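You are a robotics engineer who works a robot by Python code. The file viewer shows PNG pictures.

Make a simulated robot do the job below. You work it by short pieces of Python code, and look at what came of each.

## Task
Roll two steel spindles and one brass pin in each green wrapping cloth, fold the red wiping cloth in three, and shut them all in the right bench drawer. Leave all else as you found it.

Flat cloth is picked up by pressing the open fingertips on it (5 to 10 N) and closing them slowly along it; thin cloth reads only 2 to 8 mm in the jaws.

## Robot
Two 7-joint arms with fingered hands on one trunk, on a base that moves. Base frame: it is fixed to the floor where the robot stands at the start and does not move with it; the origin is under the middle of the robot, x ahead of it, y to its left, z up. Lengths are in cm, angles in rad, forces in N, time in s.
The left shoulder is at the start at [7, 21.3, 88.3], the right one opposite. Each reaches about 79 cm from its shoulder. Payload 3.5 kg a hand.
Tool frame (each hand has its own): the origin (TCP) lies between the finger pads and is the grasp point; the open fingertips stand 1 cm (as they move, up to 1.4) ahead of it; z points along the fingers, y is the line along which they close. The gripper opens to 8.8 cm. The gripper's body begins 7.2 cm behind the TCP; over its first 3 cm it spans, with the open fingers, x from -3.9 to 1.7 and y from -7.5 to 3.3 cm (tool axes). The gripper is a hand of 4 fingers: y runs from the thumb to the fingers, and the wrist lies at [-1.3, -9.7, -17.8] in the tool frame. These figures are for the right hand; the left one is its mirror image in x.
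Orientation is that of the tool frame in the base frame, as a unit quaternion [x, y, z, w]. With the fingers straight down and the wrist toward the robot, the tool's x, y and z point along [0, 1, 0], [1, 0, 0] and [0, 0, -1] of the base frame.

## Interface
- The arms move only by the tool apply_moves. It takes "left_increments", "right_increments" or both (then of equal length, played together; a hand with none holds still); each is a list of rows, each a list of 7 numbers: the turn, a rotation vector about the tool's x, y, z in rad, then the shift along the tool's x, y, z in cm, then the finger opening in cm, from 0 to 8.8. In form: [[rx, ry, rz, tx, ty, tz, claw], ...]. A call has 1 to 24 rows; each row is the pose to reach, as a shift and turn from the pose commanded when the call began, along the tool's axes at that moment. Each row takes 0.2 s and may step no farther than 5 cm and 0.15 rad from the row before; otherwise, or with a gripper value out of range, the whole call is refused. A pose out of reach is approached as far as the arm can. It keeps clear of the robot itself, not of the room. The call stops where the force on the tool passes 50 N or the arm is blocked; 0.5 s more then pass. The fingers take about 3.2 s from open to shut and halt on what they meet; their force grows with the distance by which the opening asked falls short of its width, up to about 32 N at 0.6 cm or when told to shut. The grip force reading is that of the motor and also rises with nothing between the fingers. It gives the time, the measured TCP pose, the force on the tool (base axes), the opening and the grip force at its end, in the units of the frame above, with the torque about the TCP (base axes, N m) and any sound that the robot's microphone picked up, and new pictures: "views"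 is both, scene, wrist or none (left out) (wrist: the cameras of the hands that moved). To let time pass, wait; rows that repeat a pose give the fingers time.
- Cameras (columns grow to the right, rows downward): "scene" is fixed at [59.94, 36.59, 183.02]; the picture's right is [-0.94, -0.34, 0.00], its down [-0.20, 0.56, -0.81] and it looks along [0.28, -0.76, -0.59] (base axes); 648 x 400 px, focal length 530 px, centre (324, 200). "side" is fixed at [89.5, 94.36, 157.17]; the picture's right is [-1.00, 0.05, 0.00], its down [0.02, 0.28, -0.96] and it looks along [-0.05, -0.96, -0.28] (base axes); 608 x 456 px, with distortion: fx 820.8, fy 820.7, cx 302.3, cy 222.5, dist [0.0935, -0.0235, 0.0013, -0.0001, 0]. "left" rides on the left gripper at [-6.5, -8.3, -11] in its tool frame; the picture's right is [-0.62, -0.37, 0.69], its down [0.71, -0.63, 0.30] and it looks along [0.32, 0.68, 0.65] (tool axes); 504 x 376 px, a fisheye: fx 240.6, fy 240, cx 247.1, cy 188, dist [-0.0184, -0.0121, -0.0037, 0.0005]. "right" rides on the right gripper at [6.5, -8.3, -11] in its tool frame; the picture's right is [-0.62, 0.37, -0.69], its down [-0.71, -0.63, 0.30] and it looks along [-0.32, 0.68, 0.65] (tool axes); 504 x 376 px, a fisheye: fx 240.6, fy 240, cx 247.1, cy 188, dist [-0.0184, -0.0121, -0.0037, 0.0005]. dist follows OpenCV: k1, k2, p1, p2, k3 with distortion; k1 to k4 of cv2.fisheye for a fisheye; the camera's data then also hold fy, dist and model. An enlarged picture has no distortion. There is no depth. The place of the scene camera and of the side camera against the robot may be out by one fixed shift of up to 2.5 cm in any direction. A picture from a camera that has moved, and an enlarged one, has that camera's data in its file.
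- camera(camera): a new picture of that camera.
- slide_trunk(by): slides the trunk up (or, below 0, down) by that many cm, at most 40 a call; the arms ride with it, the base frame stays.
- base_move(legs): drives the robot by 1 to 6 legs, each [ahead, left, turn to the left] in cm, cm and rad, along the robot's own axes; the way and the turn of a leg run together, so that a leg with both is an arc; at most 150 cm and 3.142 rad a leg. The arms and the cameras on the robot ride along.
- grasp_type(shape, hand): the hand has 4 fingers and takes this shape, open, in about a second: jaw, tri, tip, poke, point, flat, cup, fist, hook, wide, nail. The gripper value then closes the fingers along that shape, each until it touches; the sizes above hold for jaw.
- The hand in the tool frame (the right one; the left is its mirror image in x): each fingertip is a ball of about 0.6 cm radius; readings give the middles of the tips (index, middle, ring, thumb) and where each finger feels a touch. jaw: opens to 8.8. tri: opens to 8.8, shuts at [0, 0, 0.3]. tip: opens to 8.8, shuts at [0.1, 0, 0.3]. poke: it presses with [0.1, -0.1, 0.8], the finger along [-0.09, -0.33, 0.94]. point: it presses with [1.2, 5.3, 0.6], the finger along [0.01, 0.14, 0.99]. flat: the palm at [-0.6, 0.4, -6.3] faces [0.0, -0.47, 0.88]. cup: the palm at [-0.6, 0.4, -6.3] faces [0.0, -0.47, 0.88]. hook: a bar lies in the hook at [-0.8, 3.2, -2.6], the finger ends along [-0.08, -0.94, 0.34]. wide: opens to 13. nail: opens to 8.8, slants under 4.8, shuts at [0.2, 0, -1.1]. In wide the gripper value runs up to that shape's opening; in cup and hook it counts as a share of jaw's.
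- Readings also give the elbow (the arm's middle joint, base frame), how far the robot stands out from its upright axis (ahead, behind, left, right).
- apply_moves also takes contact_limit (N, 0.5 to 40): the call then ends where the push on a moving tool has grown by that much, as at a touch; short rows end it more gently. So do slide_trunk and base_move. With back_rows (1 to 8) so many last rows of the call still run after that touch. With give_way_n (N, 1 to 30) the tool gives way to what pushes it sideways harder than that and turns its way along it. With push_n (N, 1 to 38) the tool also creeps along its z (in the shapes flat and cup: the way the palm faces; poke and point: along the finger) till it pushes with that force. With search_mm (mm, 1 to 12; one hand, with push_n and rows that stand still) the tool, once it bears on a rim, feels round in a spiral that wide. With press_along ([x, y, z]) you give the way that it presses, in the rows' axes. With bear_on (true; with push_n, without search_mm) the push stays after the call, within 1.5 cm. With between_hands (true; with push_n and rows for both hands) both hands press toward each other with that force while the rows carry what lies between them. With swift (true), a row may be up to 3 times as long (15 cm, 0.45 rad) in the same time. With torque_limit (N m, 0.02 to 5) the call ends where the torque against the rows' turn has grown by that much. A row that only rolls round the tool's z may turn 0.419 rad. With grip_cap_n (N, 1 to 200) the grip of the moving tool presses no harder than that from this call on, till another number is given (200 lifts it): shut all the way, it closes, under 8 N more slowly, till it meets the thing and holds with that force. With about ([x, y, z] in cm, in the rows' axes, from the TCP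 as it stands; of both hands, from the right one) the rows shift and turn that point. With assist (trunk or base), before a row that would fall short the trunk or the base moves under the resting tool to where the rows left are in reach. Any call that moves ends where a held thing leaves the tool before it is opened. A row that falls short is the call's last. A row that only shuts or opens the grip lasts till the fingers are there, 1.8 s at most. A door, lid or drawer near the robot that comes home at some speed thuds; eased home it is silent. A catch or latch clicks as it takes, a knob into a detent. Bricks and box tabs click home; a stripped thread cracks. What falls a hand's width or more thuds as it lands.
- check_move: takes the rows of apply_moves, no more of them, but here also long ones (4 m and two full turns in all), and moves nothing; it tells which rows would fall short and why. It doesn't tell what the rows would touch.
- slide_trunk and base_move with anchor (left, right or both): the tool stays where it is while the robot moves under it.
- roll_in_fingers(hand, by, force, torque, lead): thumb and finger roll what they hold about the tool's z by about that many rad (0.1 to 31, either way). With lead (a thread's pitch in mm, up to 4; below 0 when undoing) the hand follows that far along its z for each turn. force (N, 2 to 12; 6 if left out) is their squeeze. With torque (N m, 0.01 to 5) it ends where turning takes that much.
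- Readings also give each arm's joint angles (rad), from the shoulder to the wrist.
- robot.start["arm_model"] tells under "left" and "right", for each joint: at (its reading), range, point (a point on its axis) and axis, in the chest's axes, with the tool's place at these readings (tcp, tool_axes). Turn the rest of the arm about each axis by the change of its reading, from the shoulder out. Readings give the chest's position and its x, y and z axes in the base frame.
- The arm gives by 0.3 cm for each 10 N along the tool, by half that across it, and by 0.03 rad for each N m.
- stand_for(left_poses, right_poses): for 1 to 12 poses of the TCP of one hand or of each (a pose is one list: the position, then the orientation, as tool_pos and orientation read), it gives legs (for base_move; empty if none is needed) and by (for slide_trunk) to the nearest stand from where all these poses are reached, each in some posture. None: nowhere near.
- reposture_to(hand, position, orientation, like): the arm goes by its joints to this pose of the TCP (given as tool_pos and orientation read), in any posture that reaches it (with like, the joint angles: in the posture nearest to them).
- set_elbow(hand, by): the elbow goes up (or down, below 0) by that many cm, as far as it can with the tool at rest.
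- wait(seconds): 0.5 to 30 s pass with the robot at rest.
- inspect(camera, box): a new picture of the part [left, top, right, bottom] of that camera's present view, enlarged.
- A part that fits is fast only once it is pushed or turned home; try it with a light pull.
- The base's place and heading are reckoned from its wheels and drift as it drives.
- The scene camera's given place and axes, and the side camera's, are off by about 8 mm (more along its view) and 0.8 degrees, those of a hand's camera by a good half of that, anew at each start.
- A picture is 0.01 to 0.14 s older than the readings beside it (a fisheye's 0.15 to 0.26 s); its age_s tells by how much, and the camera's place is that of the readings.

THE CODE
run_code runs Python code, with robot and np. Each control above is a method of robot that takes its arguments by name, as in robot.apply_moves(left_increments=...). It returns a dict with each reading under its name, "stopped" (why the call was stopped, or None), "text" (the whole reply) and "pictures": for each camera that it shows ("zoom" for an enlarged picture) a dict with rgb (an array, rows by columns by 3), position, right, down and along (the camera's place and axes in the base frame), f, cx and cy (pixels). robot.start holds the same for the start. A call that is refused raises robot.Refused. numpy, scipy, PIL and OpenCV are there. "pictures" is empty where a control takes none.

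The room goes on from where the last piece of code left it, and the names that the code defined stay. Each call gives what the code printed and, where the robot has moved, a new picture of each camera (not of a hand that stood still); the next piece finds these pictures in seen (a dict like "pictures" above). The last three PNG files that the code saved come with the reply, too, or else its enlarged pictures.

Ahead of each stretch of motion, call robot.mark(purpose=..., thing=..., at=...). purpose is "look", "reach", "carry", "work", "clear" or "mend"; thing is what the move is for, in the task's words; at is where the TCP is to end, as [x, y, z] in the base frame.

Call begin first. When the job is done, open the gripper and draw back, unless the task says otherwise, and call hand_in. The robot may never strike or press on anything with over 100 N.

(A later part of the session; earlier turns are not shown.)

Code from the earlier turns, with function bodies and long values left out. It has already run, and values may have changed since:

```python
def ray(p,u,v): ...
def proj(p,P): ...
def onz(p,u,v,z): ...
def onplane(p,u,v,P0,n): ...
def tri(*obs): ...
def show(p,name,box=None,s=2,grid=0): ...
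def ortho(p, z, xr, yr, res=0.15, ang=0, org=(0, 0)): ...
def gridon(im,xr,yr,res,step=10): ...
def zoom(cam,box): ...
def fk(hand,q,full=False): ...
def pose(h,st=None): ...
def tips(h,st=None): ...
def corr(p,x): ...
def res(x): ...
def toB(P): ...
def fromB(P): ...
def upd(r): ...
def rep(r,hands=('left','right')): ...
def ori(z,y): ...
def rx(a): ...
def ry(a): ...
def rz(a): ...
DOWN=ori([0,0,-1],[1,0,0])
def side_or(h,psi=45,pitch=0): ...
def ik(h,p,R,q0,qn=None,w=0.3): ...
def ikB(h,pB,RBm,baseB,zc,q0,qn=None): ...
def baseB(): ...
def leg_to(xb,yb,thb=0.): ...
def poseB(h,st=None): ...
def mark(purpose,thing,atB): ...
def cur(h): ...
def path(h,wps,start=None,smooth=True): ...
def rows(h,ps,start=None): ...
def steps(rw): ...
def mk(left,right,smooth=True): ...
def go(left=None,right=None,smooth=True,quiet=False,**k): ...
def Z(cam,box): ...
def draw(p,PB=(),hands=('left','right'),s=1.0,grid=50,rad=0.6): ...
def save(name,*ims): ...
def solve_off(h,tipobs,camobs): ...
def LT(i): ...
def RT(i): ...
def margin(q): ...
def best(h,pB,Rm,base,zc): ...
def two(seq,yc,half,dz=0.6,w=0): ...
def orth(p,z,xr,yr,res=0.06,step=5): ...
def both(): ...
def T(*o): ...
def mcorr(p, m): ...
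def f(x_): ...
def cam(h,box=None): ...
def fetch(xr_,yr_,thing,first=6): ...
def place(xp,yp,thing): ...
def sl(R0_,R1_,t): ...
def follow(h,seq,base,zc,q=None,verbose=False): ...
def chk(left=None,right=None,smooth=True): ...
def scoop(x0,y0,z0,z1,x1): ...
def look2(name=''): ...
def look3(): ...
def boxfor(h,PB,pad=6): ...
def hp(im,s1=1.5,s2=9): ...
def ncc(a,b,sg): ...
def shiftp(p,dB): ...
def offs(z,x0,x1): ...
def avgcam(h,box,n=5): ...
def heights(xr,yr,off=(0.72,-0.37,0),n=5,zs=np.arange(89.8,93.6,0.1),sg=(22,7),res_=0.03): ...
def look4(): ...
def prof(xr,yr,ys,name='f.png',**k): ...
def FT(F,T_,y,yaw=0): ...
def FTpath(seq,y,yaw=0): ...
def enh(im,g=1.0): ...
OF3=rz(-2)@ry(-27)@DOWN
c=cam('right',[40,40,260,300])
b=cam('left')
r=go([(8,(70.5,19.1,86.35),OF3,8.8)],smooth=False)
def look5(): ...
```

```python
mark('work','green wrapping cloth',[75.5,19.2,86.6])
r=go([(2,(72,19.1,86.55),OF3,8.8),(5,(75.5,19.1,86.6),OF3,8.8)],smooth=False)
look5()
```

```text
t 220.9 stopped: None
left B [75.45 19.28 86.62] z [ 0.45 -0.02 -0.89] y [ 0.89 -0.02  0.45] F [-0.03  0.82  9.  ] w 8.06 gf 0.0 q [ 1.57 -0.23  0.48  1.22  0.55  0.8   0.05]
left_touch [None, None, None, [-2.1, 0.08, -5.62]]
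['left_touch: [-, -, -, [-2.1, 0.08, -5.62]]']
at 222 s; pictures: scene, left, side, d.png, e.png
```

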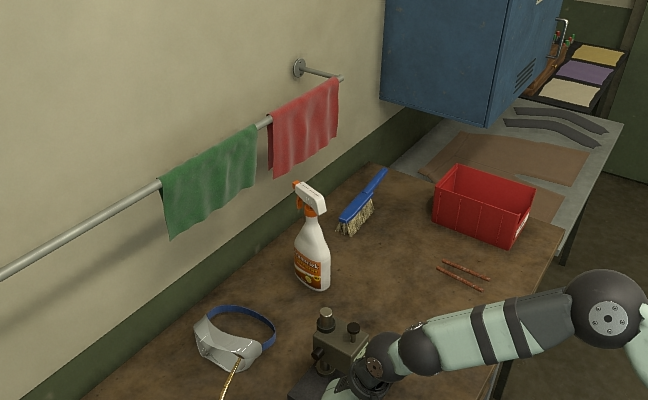

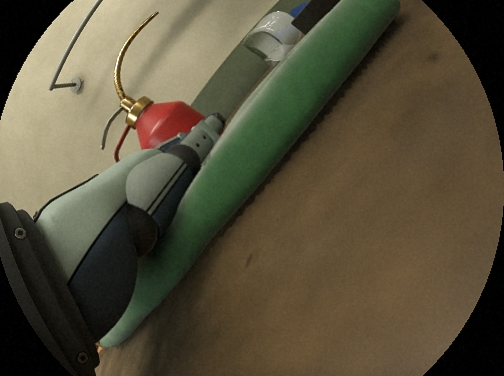

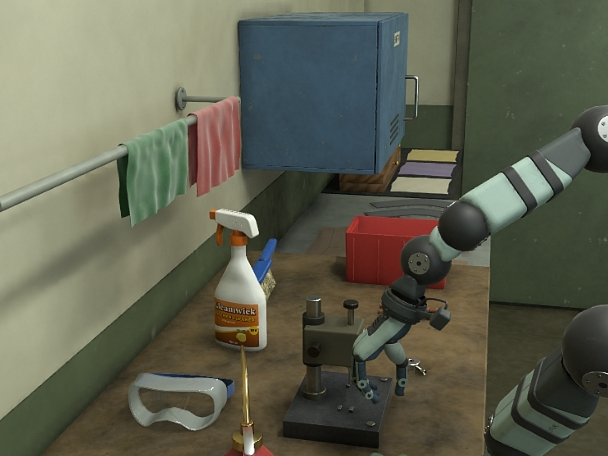

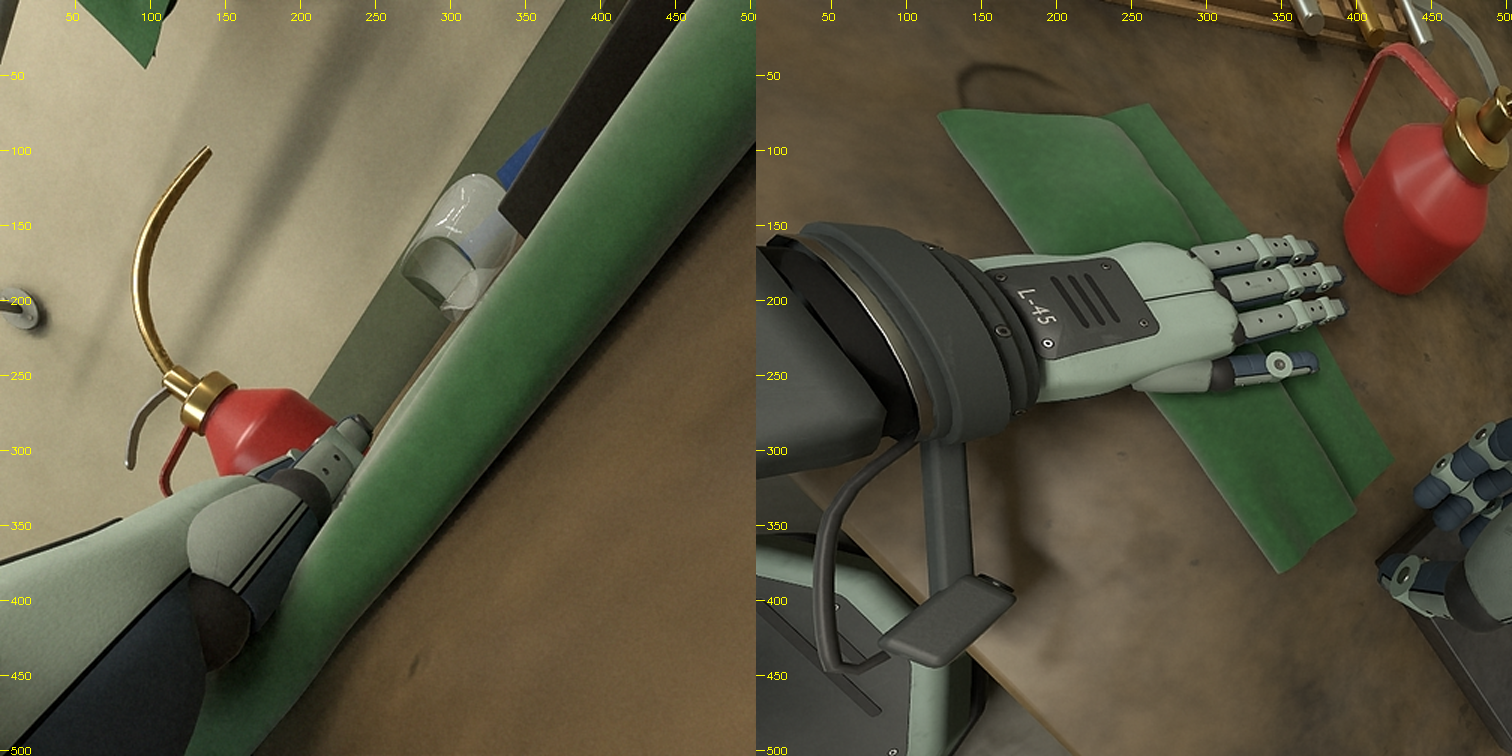

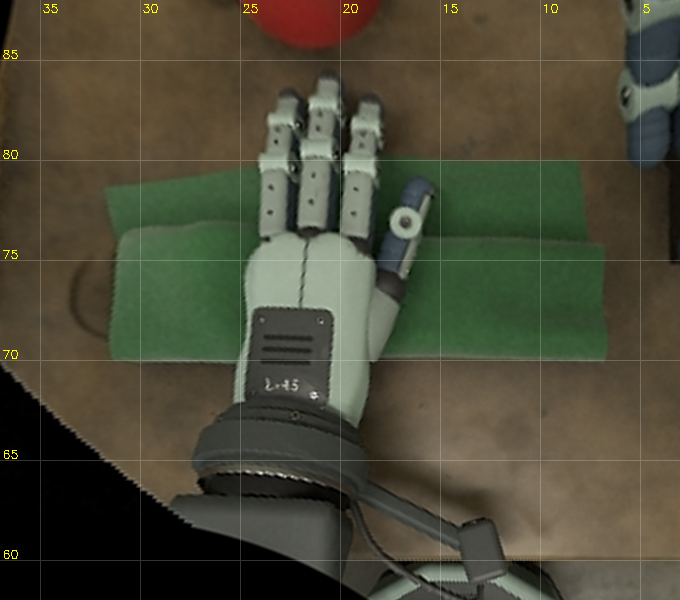

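```python
mark('work','green wrapping cloth',[76.5,19.2,86.5])
r=go([(2,(75.5,19.1,88.6),OF3,8.8),(3,(69.3,19.1,88.8),OF3,8.8),(3,(69.2,19.1,86.45),OF3,8.8)])
look5()
```

```text
t 223.6 stopped: None
left B [69.13 19.01 86.38] z [ 0.46 -0.01 -0.89] y [ 0.89 -0.04  0.46] F [ 0.43 -0.4   6.9 ] w 0.0 gf 0.1 q [ 1.57 -0.21  0.59  1.45  0.79  1.02  0.21]
at 225 s; pictures: scene, left, side, d.png, e.png
```

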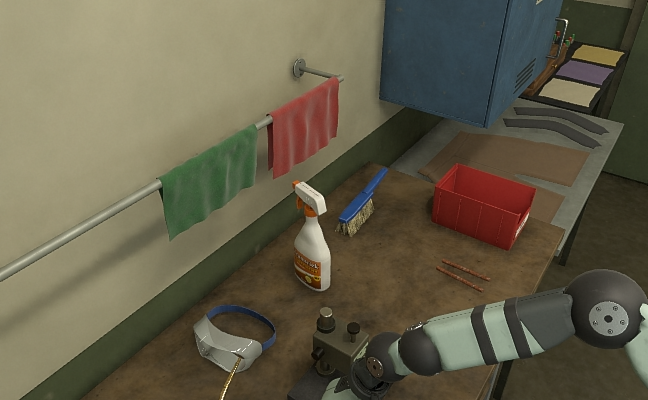

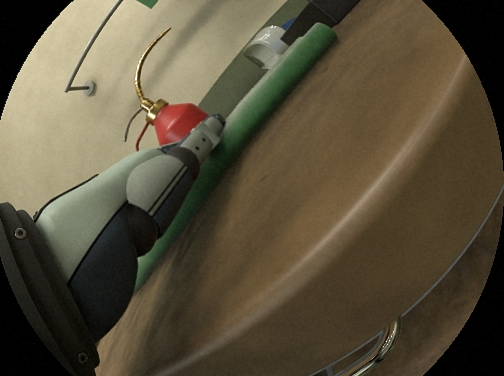

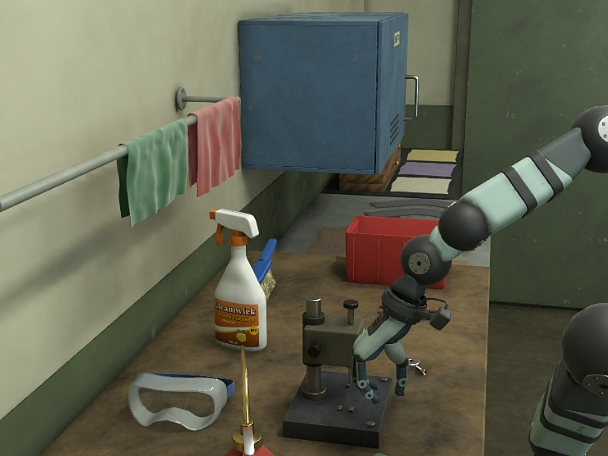

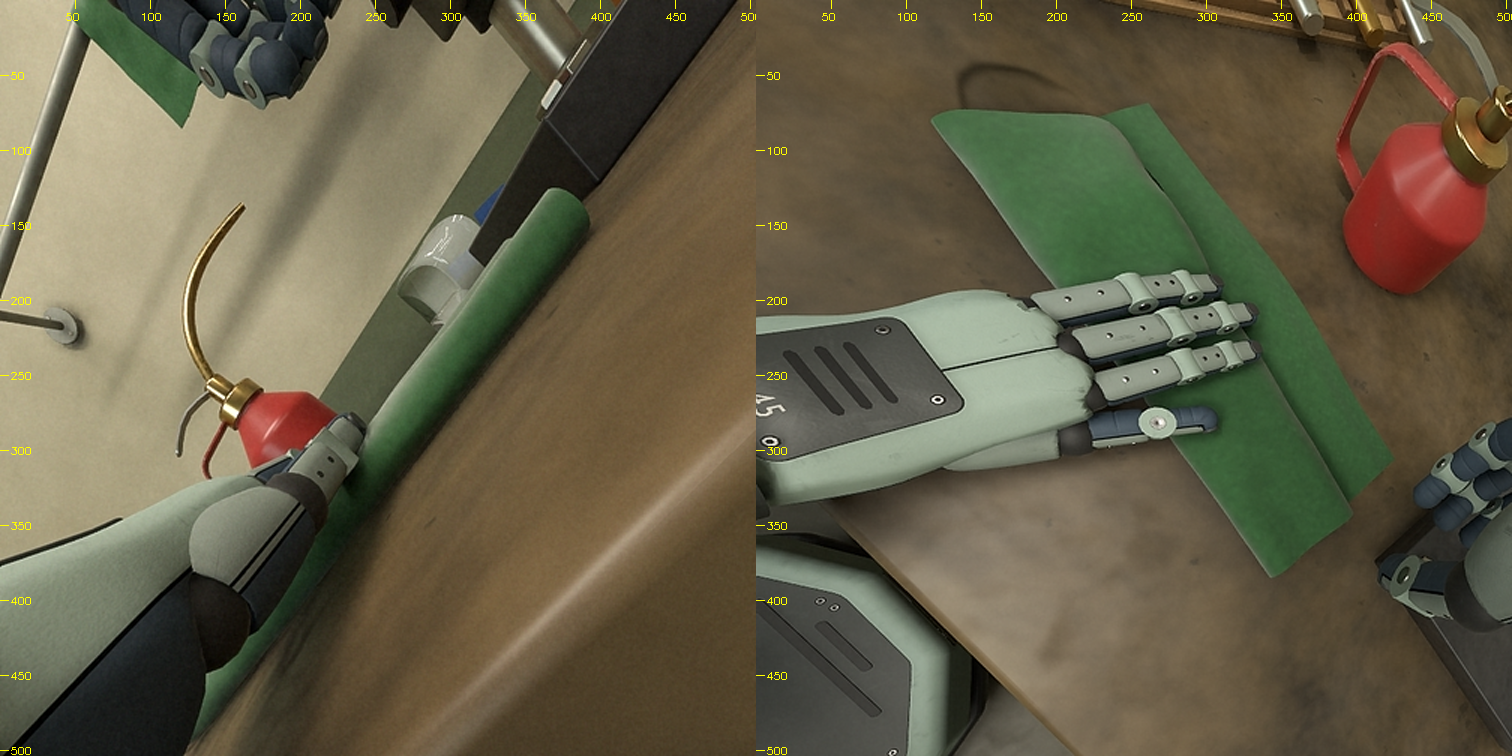

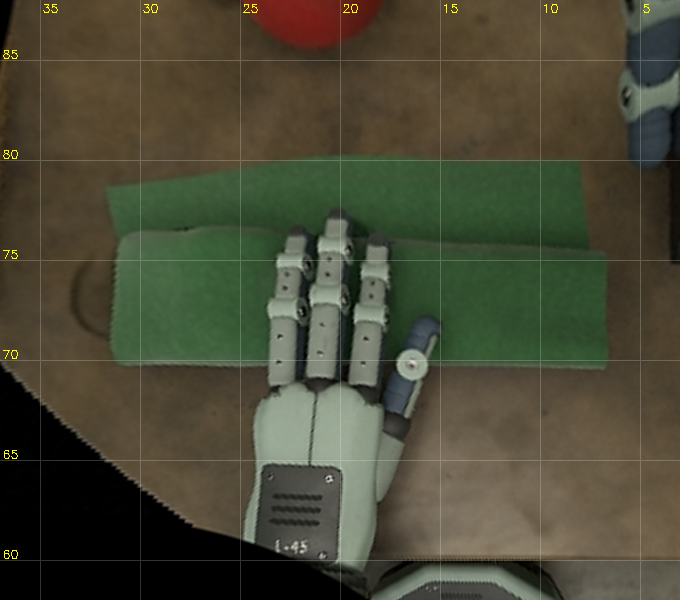

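```python
r=go([(10,(76.7,19.0,86.65),OF3,8.8)],smooth=False)
look5()
```

```text
t 227.4 stopped: None
left B [76.87 18.92 86.7 ] z [ 0.45 -0.02 -0.89] y [ 0.89 -0.03  0.45] F [ 0.24 -0.45  9.3 ] w 8.06 gf 0.1 q [ 1.55 -0.22  0.5   1.14  0.5   0.76 -0.04]
at 229 s; pictures: scene, left, side, d.png, e.png
```

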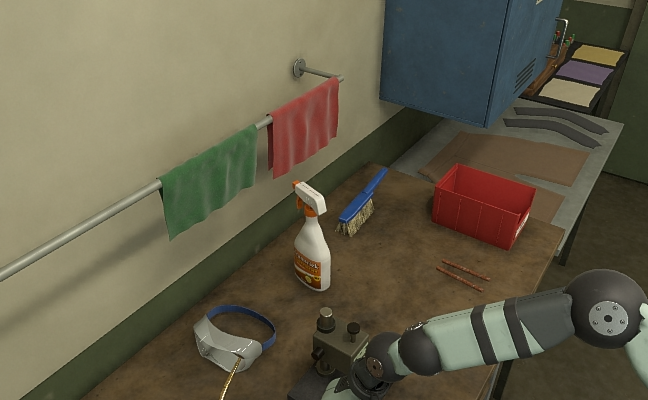

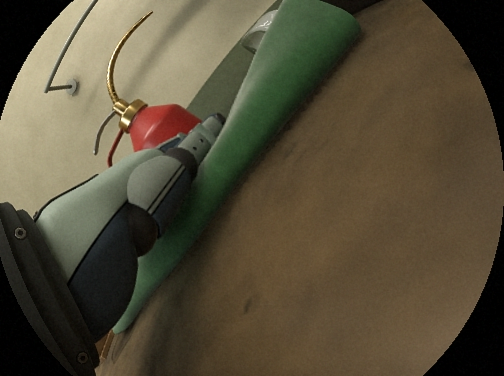

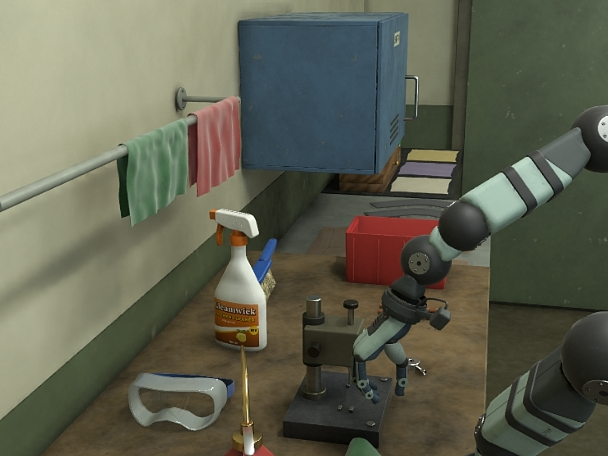

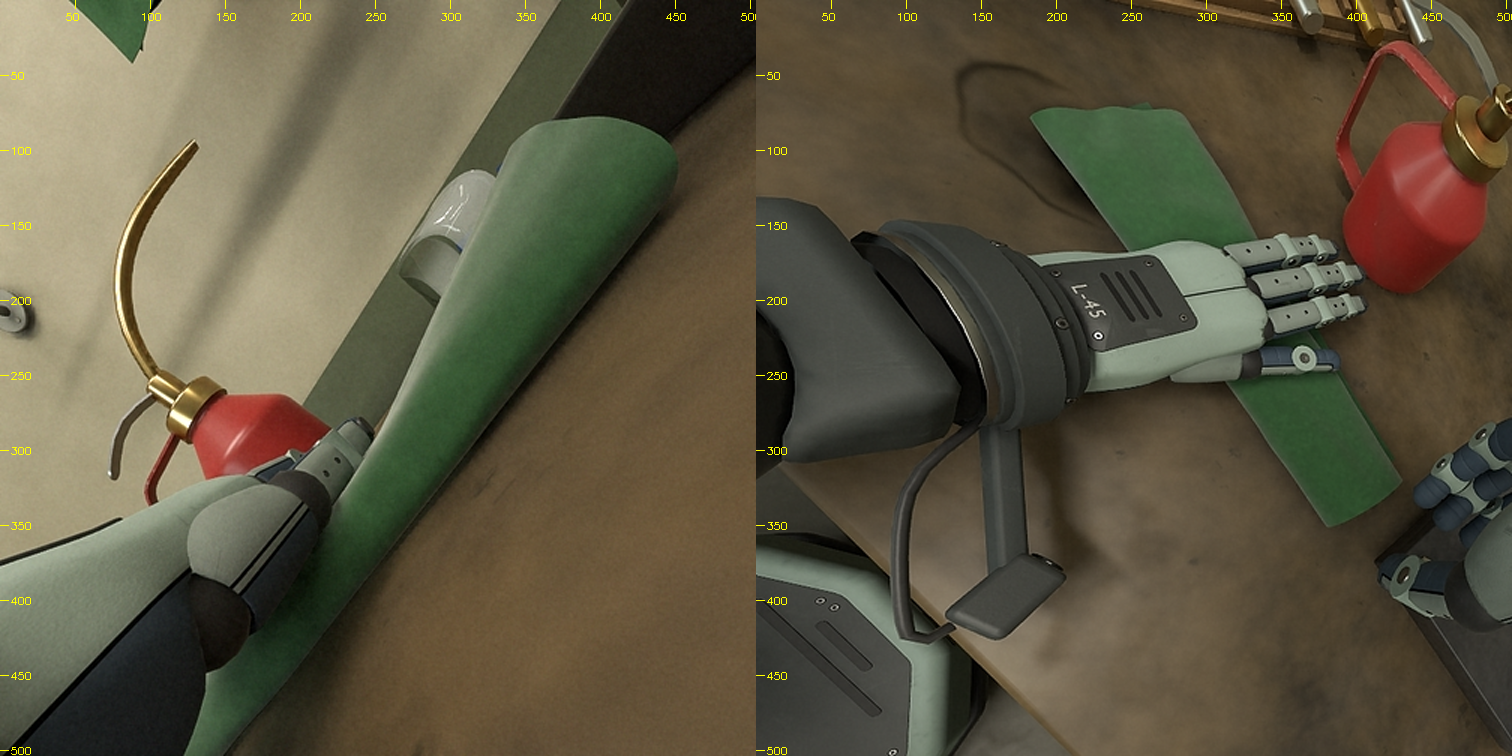

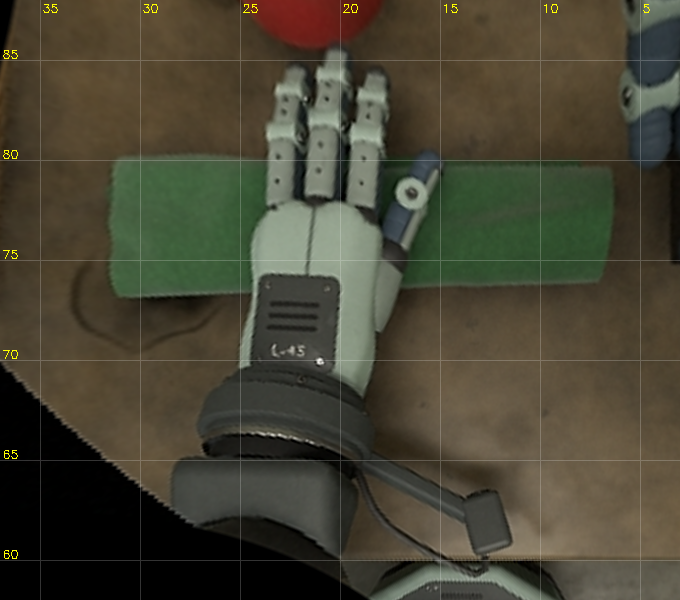

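```python
mark('work','green wrapping cloth',[76.5,19,86.6])
r=go([(2,(76.5,19.0,88.7),OF3,8.8),(3,(71.1,19.0,88.8),OF3,8.8),(3,(71.0,19.0,86.55),OF3,8.8),(8,(76.6,19.0,86.6),OF3,8.8)])
mark('clear','green wrapping cloth',[62,27,101])
r=go([(3,(76.4,19.0,89.8),OF3,8.8),(6,(64,27,100),rz(-2)@ry(-12)@DOWN,8.8)])
look4()
```

```text
t 233.2 stopped: None
left B [76.56 19.14 86.56] z [ 0.46 -0.01 -0.89] y [ 0.89 -0.03  0.46] F [ 0.44 -0.08  7.2 ] w 8.06 gf 0.0 q [ 1.55 -0.23  0.49  1.16  0.52  0.78 -0.02]
t 236.0 stopped: None
left B [64.06 26.92 99.75] z [ 0.2  -0.01 -0.98] y [ 0.98 -0.03  0.2 ] F [ 0.15 -0.16  0.1 ] w 8.06 gf 0.1 q [2.14 0.12 0.71 2.06 0.81 0.65 0.21]
at 236 s; pictures: scene, left, side, d.png, e.png
```

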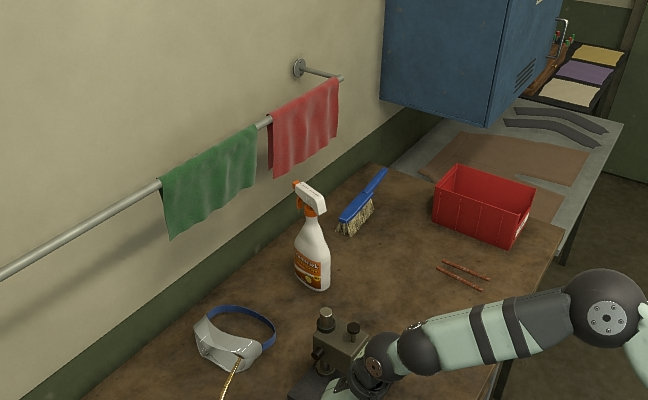

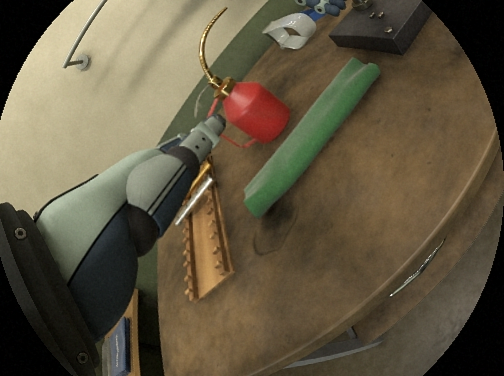

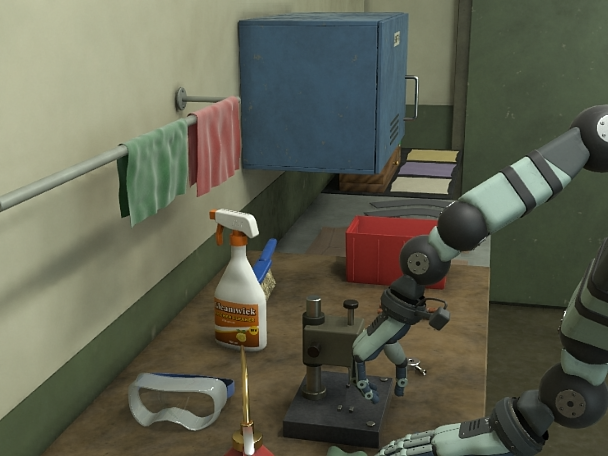

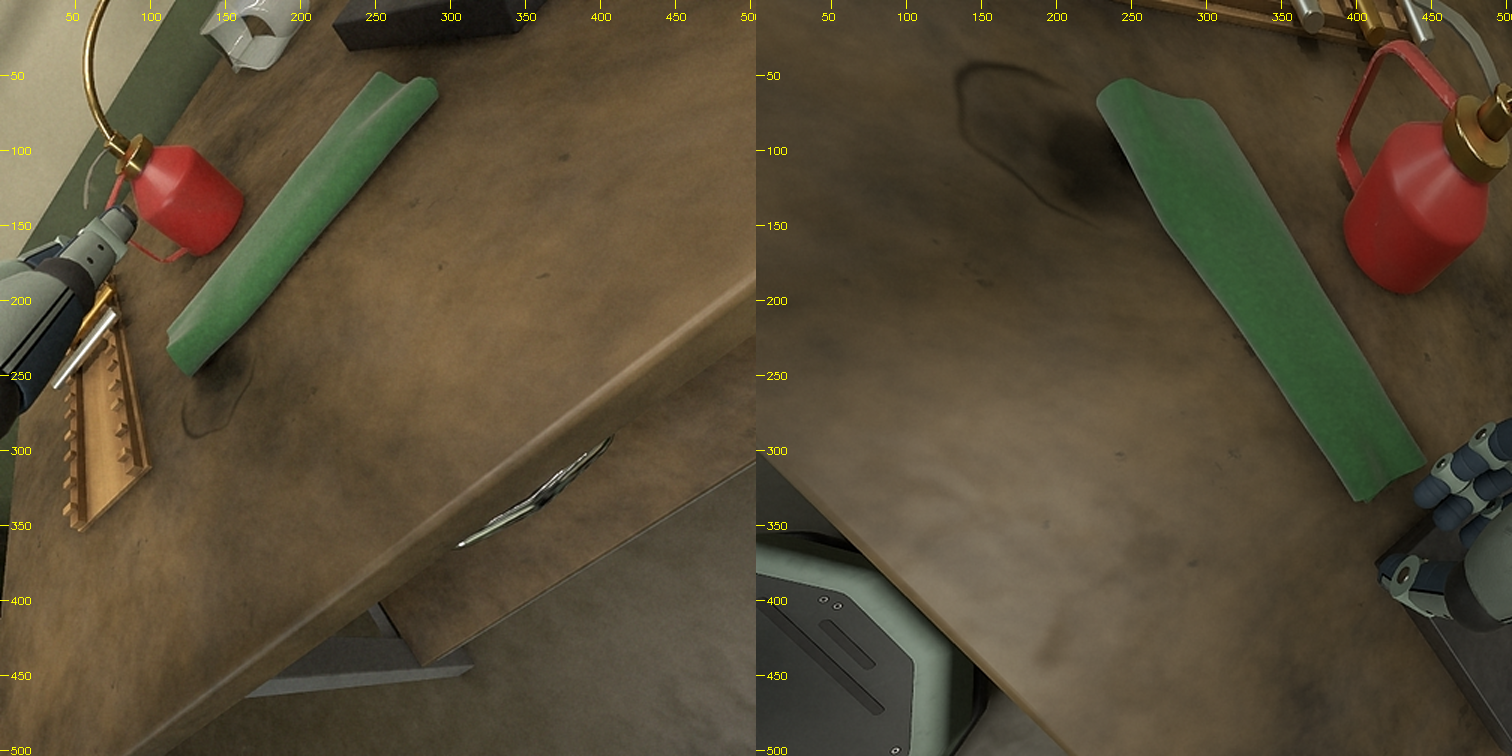

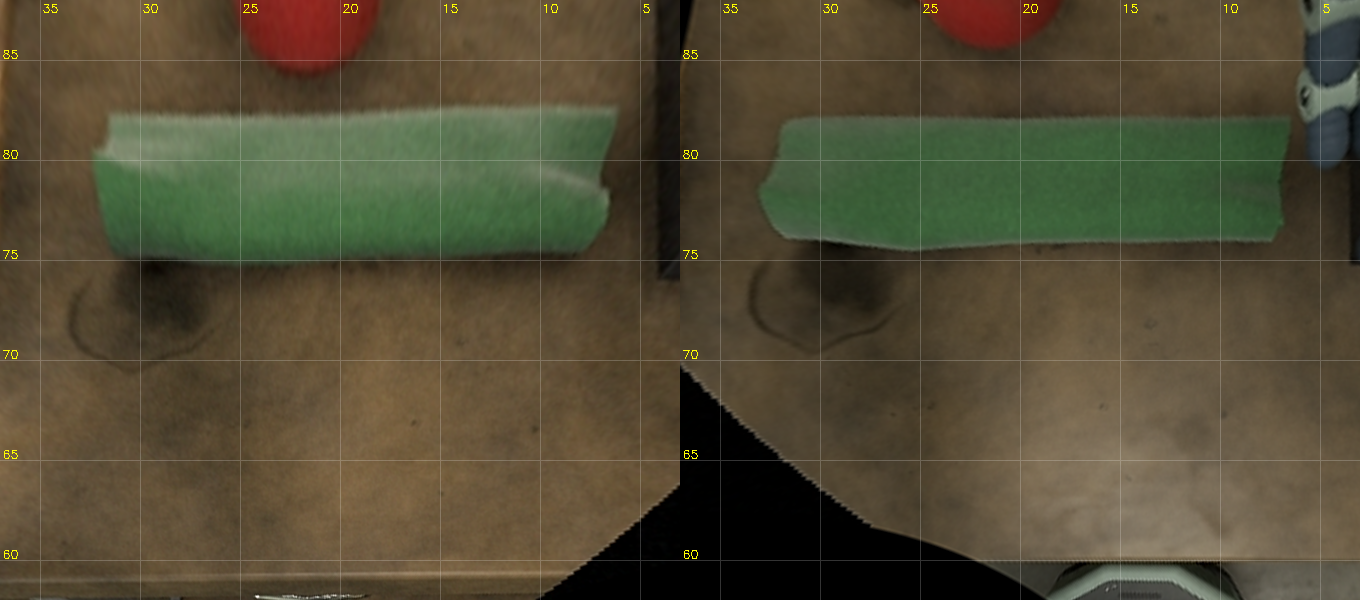

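```python
s=Z('side',[340,320,500,456]); save('d.png',draw(s,s=1.5,hands=()))
save('e.png',orth(Z('side',[280,290,520,456]),90.2,(56,86),(-36,6),0.06),orth(cam('right'),90.4,(56,86),(-36,6),0.06))
Wp=[(4,(78,14,99),rz(5)@ry(6)@DOWN,5.5),(4,(79.7,19.8,95.5),DOWN,7.4),(4,(79.7,19.8,91.5),DOWN,7.4),(4,(69,19.8,92),DOWN,4),(7,(68.7,-10,92),DOWN,4)]
chk(None,Wp)
```

```text
{'right_increments': (23, (6.77, 0.047))} ['every row is in reach']
at 236 s; pictures: scene, side, d.png, e.png
```

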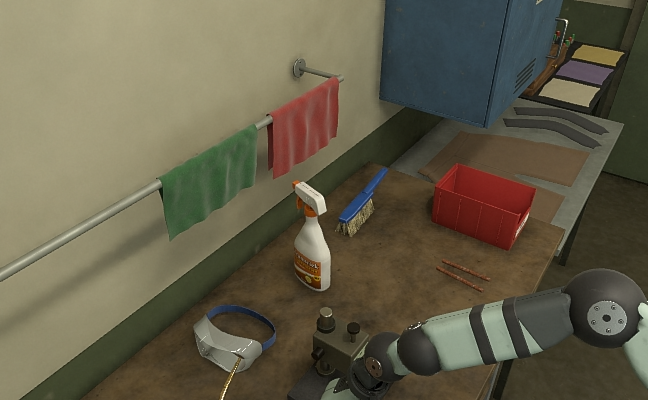

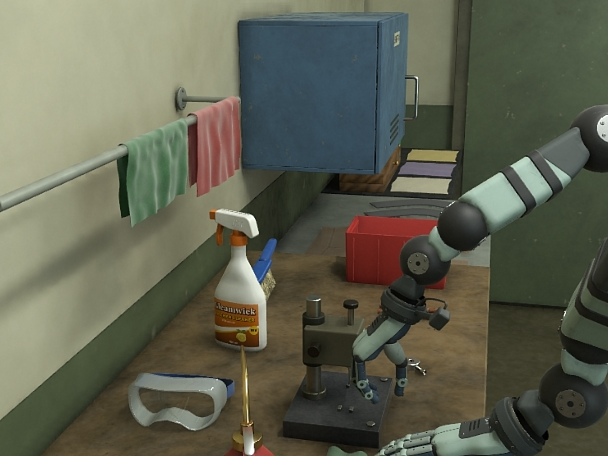

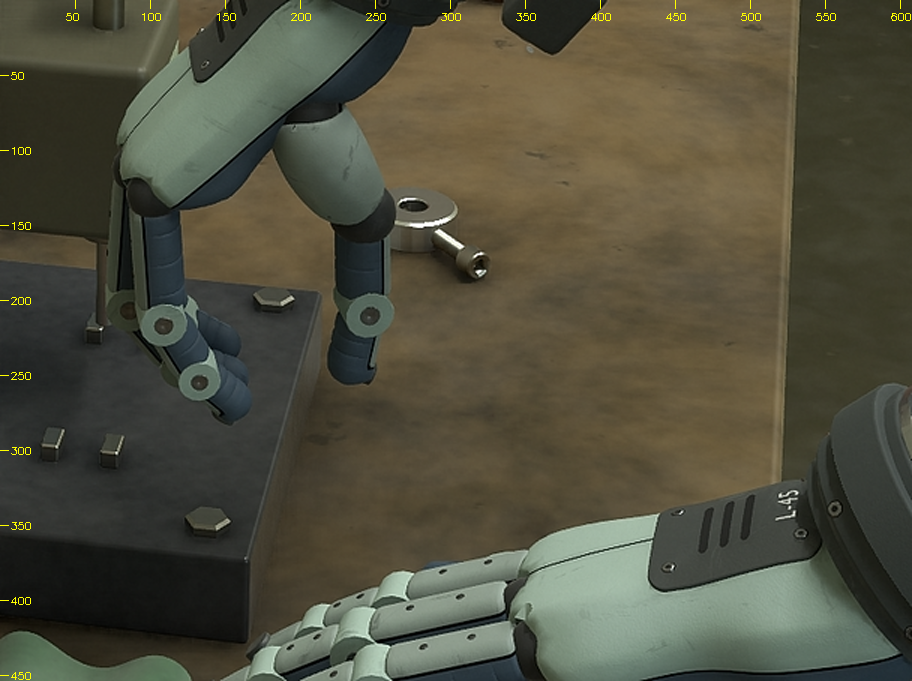

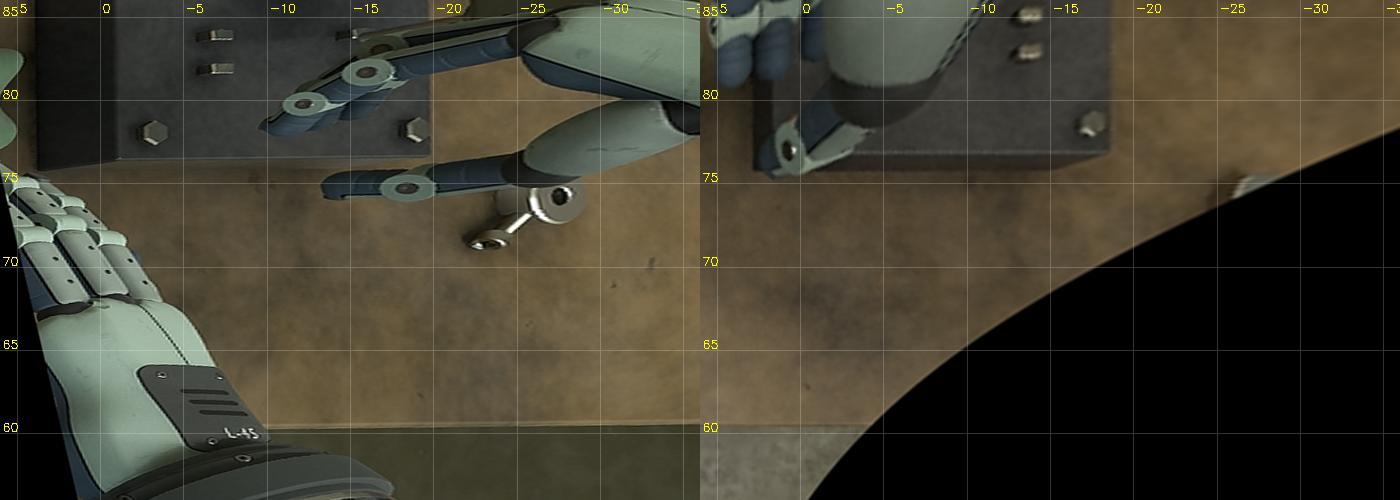

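```python
mark('reach','roll in green wrapping cloth',[79.7,19.8,91.5])
r=upd(robot.grasp_type(shape='jaw',hand='left'))
RLs=side_or('left',45,12)
Lw=[(12,(60,42,112),sl(cur('left')[1],RLs,0.75),4.5)]
Rw=[(2,(74.5,8,101),rz(10)@ry(11)@DOWN,3.2),(5,(78.7,16,98.5),rz(3)@ry(3)@DOWN,5.8),(5,(79.7,19.8,95.0),DOWN,7.5)]
chk(Lw,Rw)
r=go(Lw,Rw)
c=cam('right'); save('d.png',draw(c,s=1.5,hands=()),orth(c,91.2,(66,92),(3,37),0.05))
print(np.round([toB(t) for t in tips('right')],2))
```

```text
{'left_increments': (12, (1.66, 0.101)), 'right_increments': (12, (2.28, 0.037))} ['every row is in reach']
t 240.6 stopped: None
left B [ 60.04  42.11 111.93] z [ 0.56 -0.7  -0.45] y [0.8  0.6  0.05] F [ 1.72 -0.54 -1.  ] w 4.56 gf 0.0 q [ 2.47  1.63  0.44  2.48  0.15  0.7  -0.33]
right B [79.73 19.91 94.98] z [-0. -0. -1.] y [ 1. -0. -0.] F [-0.85 -0.66  0.  ] w 7.48 gf 0.1 q [ 1.74 -0.28  0.52  0.81  0.59 -0.17 -0.13]
[[84.08 20.42 94.64]
 [84.   19.02 94.68]
 [84.15 17.53 95.  ]
 [75.31 19.85 94.66]]
at 241 s; pictures: scene, right, left, side, d.png
```

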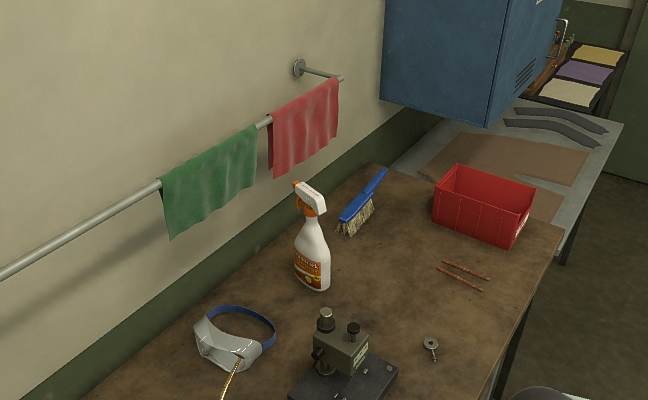

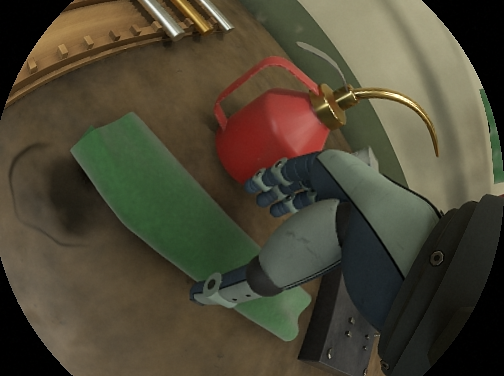

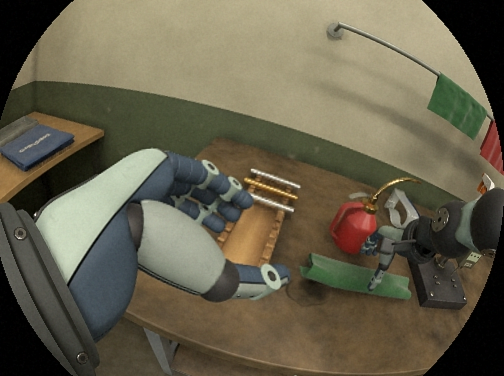

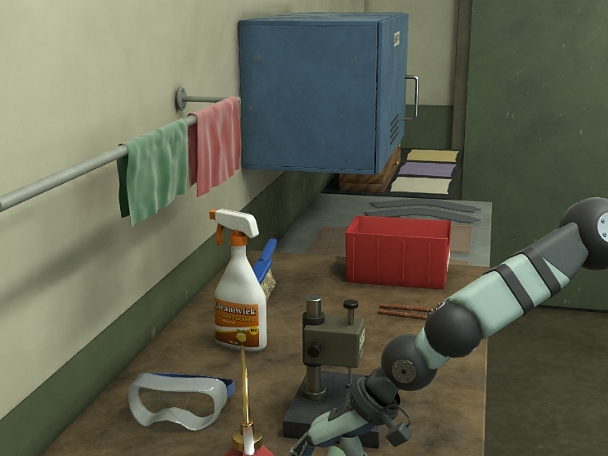

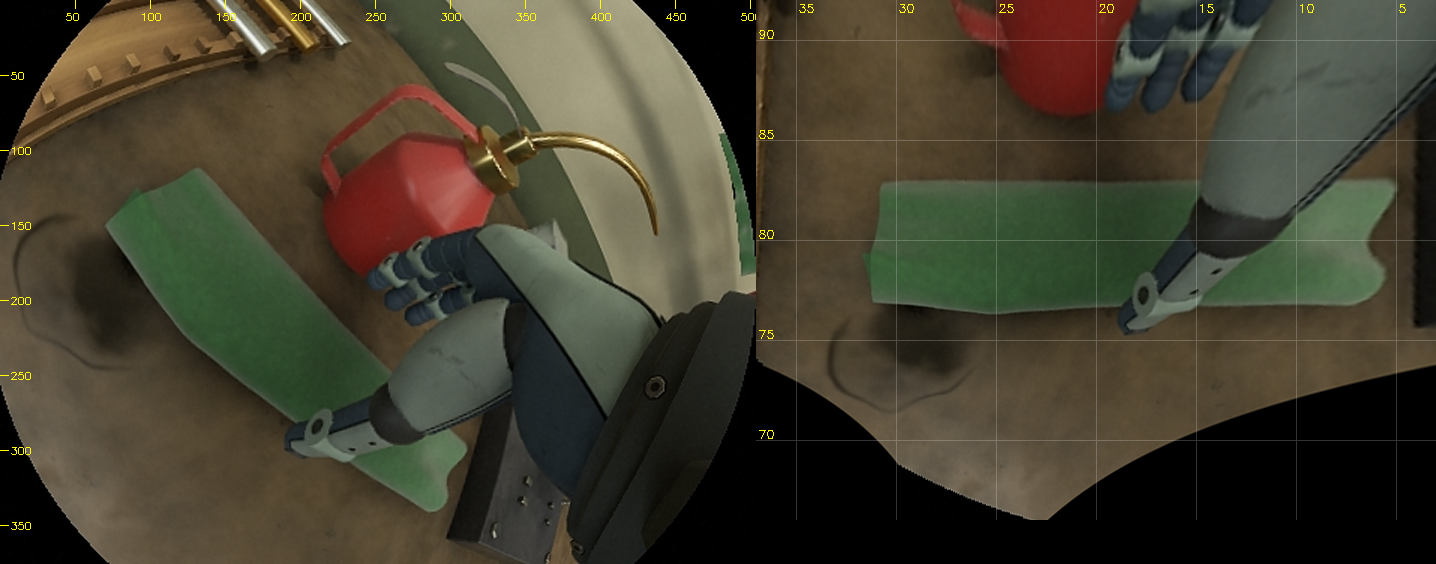

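```python
r=go(None,[(2,(79.65,19.6,92.6),DOWN,7.5)],quiet=True,smooth=False)
r=go(None,[(5,(79.65,19.6,90.9),DOWN,7.5)],contact_limit=3,smooth=False)
print(np.round([toB(t) for t in tips('right')],2))
c=cam('right',[60,100,340,360]); save('d.png',draw(c,s=1.5,hands=()))
```

```text
t 243.2 stopped: stopped in row 5 (right hand): the force on the tool changed by as much as was asked; the commanded pose now lies on the row's line, as far along as the tool got
right B [79.71 19.62 91.44] z [ 0. -0. -1.] y [ 1. -0.  0.] F [-0.52 -0.36  0.7 ] w 7.55 gf 0.1 q [ 1.64 -0.29  0.48  0.73  0.56 -0.15 -0.14]
right_touch [None, [-0.7, 4.49, 1.06], None, None]
['right_touch: [-, [-0.7, 4.49, 1.06], -, -]']
[[84.06 20.13 91.12]
 [83.98 18.73 91.15]
 [84.13 17.25 91.48]
 [75.29 19.56 91.1 ]]
at 243 s; pictures: scene, right, side, d.png
```

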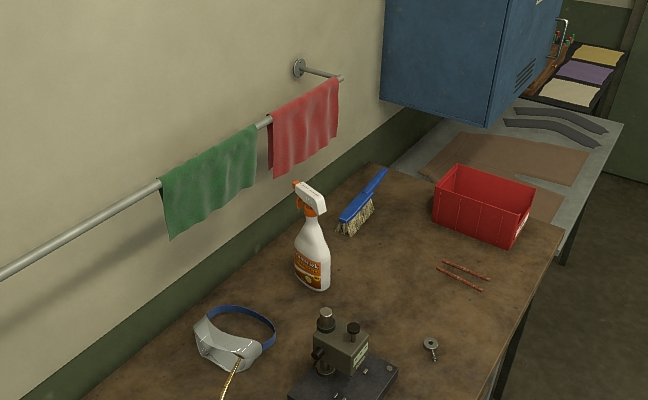

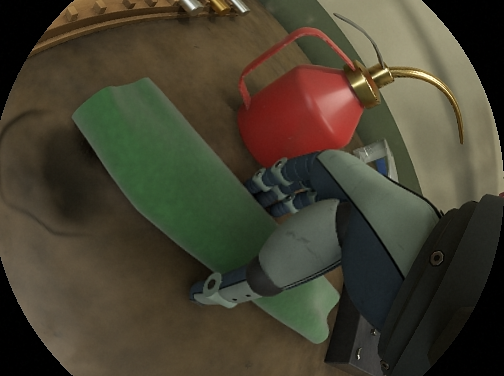

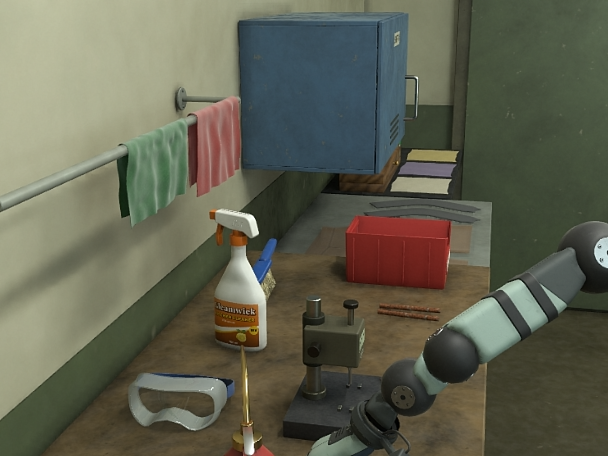

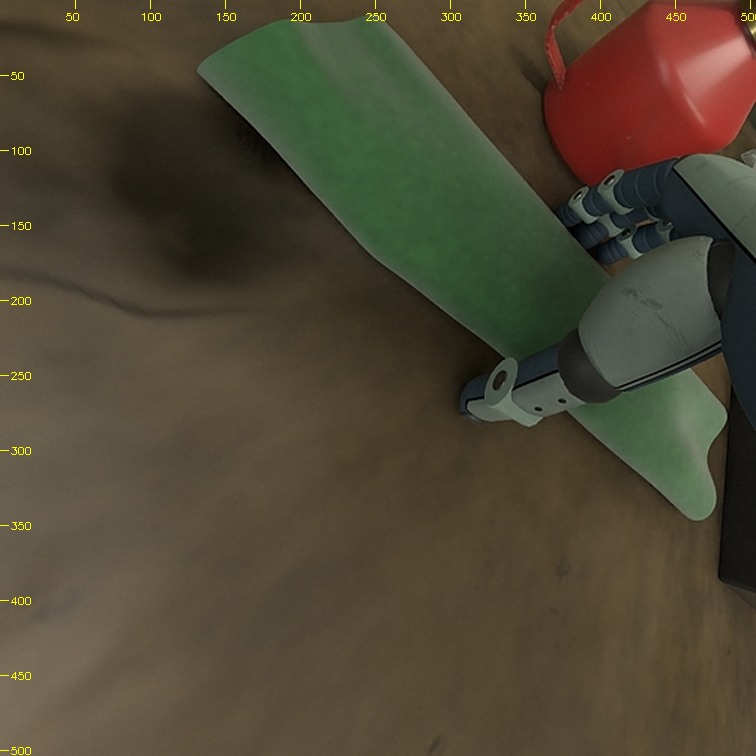

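```python
r=go(None,[(1,(79.65,19.6,91.5),DOWN,7.0),(4,None,None,5.0),(1,None,None,0),(1,None,None,0)],grip_cap_n=12,smooth=False)
print(np.round([toB(t) for t in tips('right')],2))
c=cam('right',[60,70,340,360]); b=cam('left',[280,210,440,330]); save('d.png',draw(c,s=1.5,hands=()),draw(b,s=1.5,hands=()))
```

```text
t 245.3 stopped: None
right B [79.63 19.55 91.41] z [-0.  0. -1.] y [ 1. -0. -0.] F [ 0.9  -0.57 -0.4 ] w 4.73 gf 12.2 q [ 1.64 -0.28  0.48  0.74  0.55 -0.14 -0.14]
right_touch [[0.51, 2.52, 0.26], [-0.82, 3.05, 1.06], None, [0.07, -2.32, 0.25]]
['right_touch: [[0.51, 2.52, 0.26], [-0.82, 3.05, 1.06], -, [0.07, -2.32, 0.25]]']
[[82.61 20.06 91.08]
 [82.65 18.59 91.06]
 [82.7  17.24 91.37]
 [76.69 19.58 91.09]]
at 245 s; pictures: scene, right, side, d.png
```

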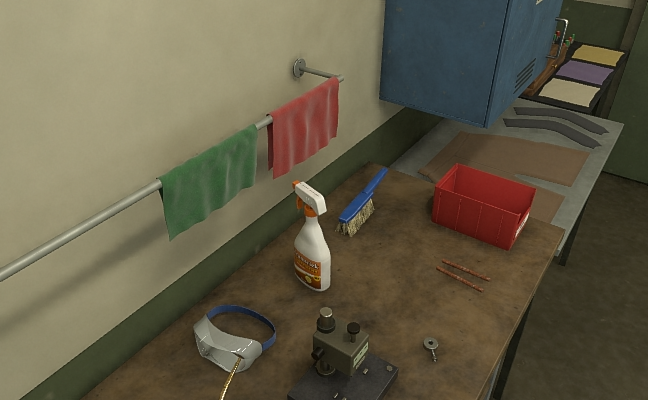

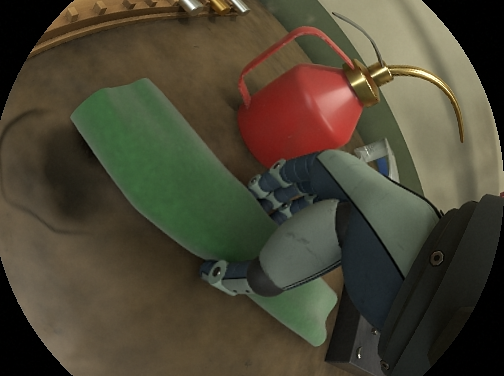

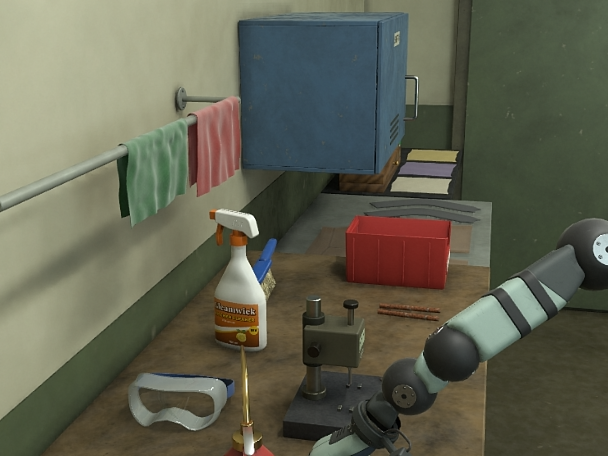

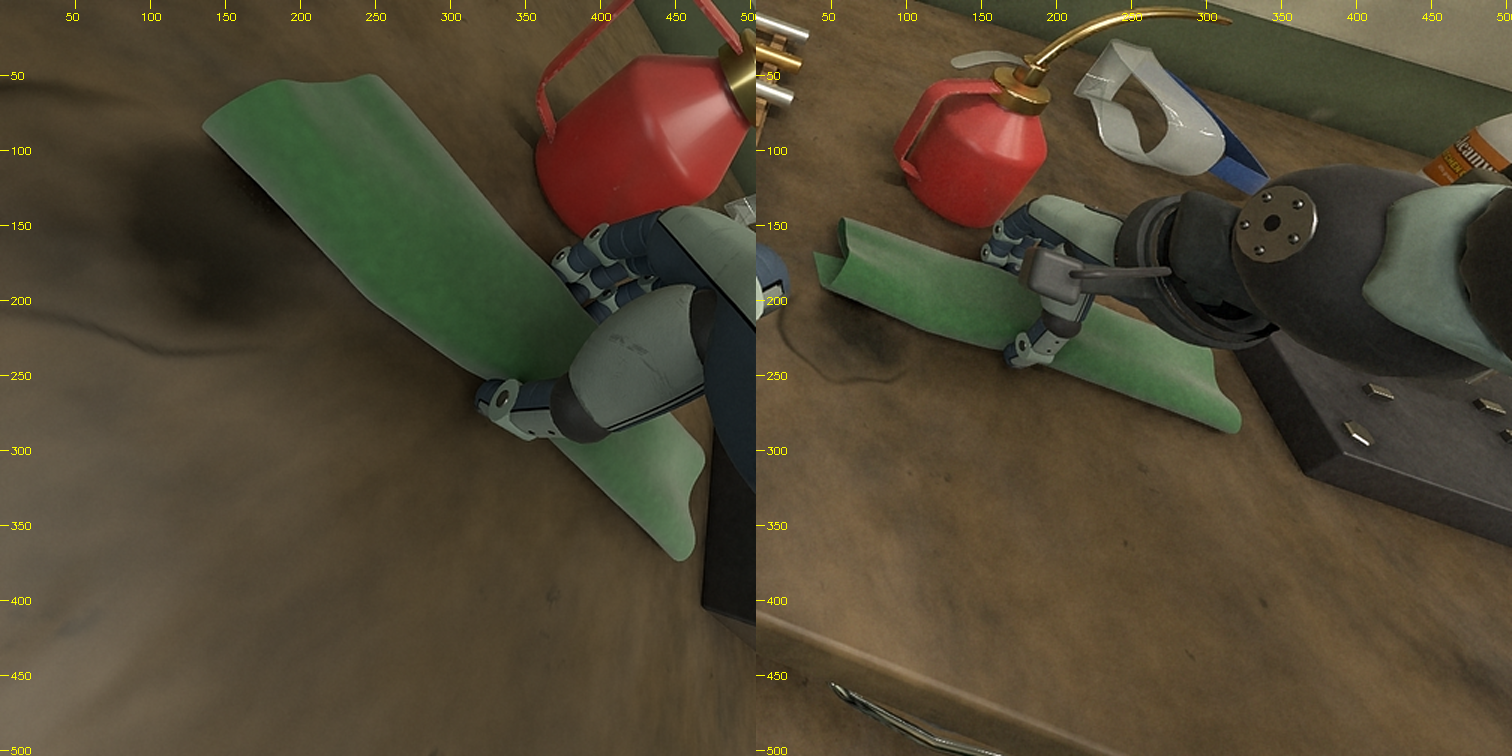

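```python
mark('carry','roll in green wrapping cloth',[67.7,-8.9,91.5])
r=go(None,[(3,(78.3,19.55,92.4),DOWN,0),(4,(71,19.0,92.5),DOWN,0)])
print(np.round([toB(t) for t in tips('right')],2))
c=cam('right',[60,70,340,360]); b=cam('left',[280,230,440,350]); save('d.png',draw(c,s=1.5,hands=()),draw(b,s=1.5,hands=()))
print([l for l in r['text'].split('\n') if 'torque' in l])
```

```text
t 248.1 stopped: None
right B [70.99 18.92 92.51] z [-0.  0. -1.] y [ 1.    0.01 -0.  ] F [-1.38 -0.61  0.2 ] w 4.28 gf 12.2 q [ 1.89 -0.17  0.6   1.4   0.62  0.18  0.06]
right_touch [[0.54, 2.27, 0.4], None, None, [0.13, -2.16, 0.4]]
['right_touch: [[0.54, 2.27, 0.4], -, -, [0.13, -2.16, 0.4]]']
[[73.79 19.35 92.24]
 [73.85 17.99 92.17]
 [73.78 16.73 92.51]
 [68.18 18.98 92.21]]
['left_torque: [0.03, 0.08, -0.05]', 'right_torque: [0.07, -0.12, 0.03]']
at 248 s; pictures: scene, right, side, d.png
```

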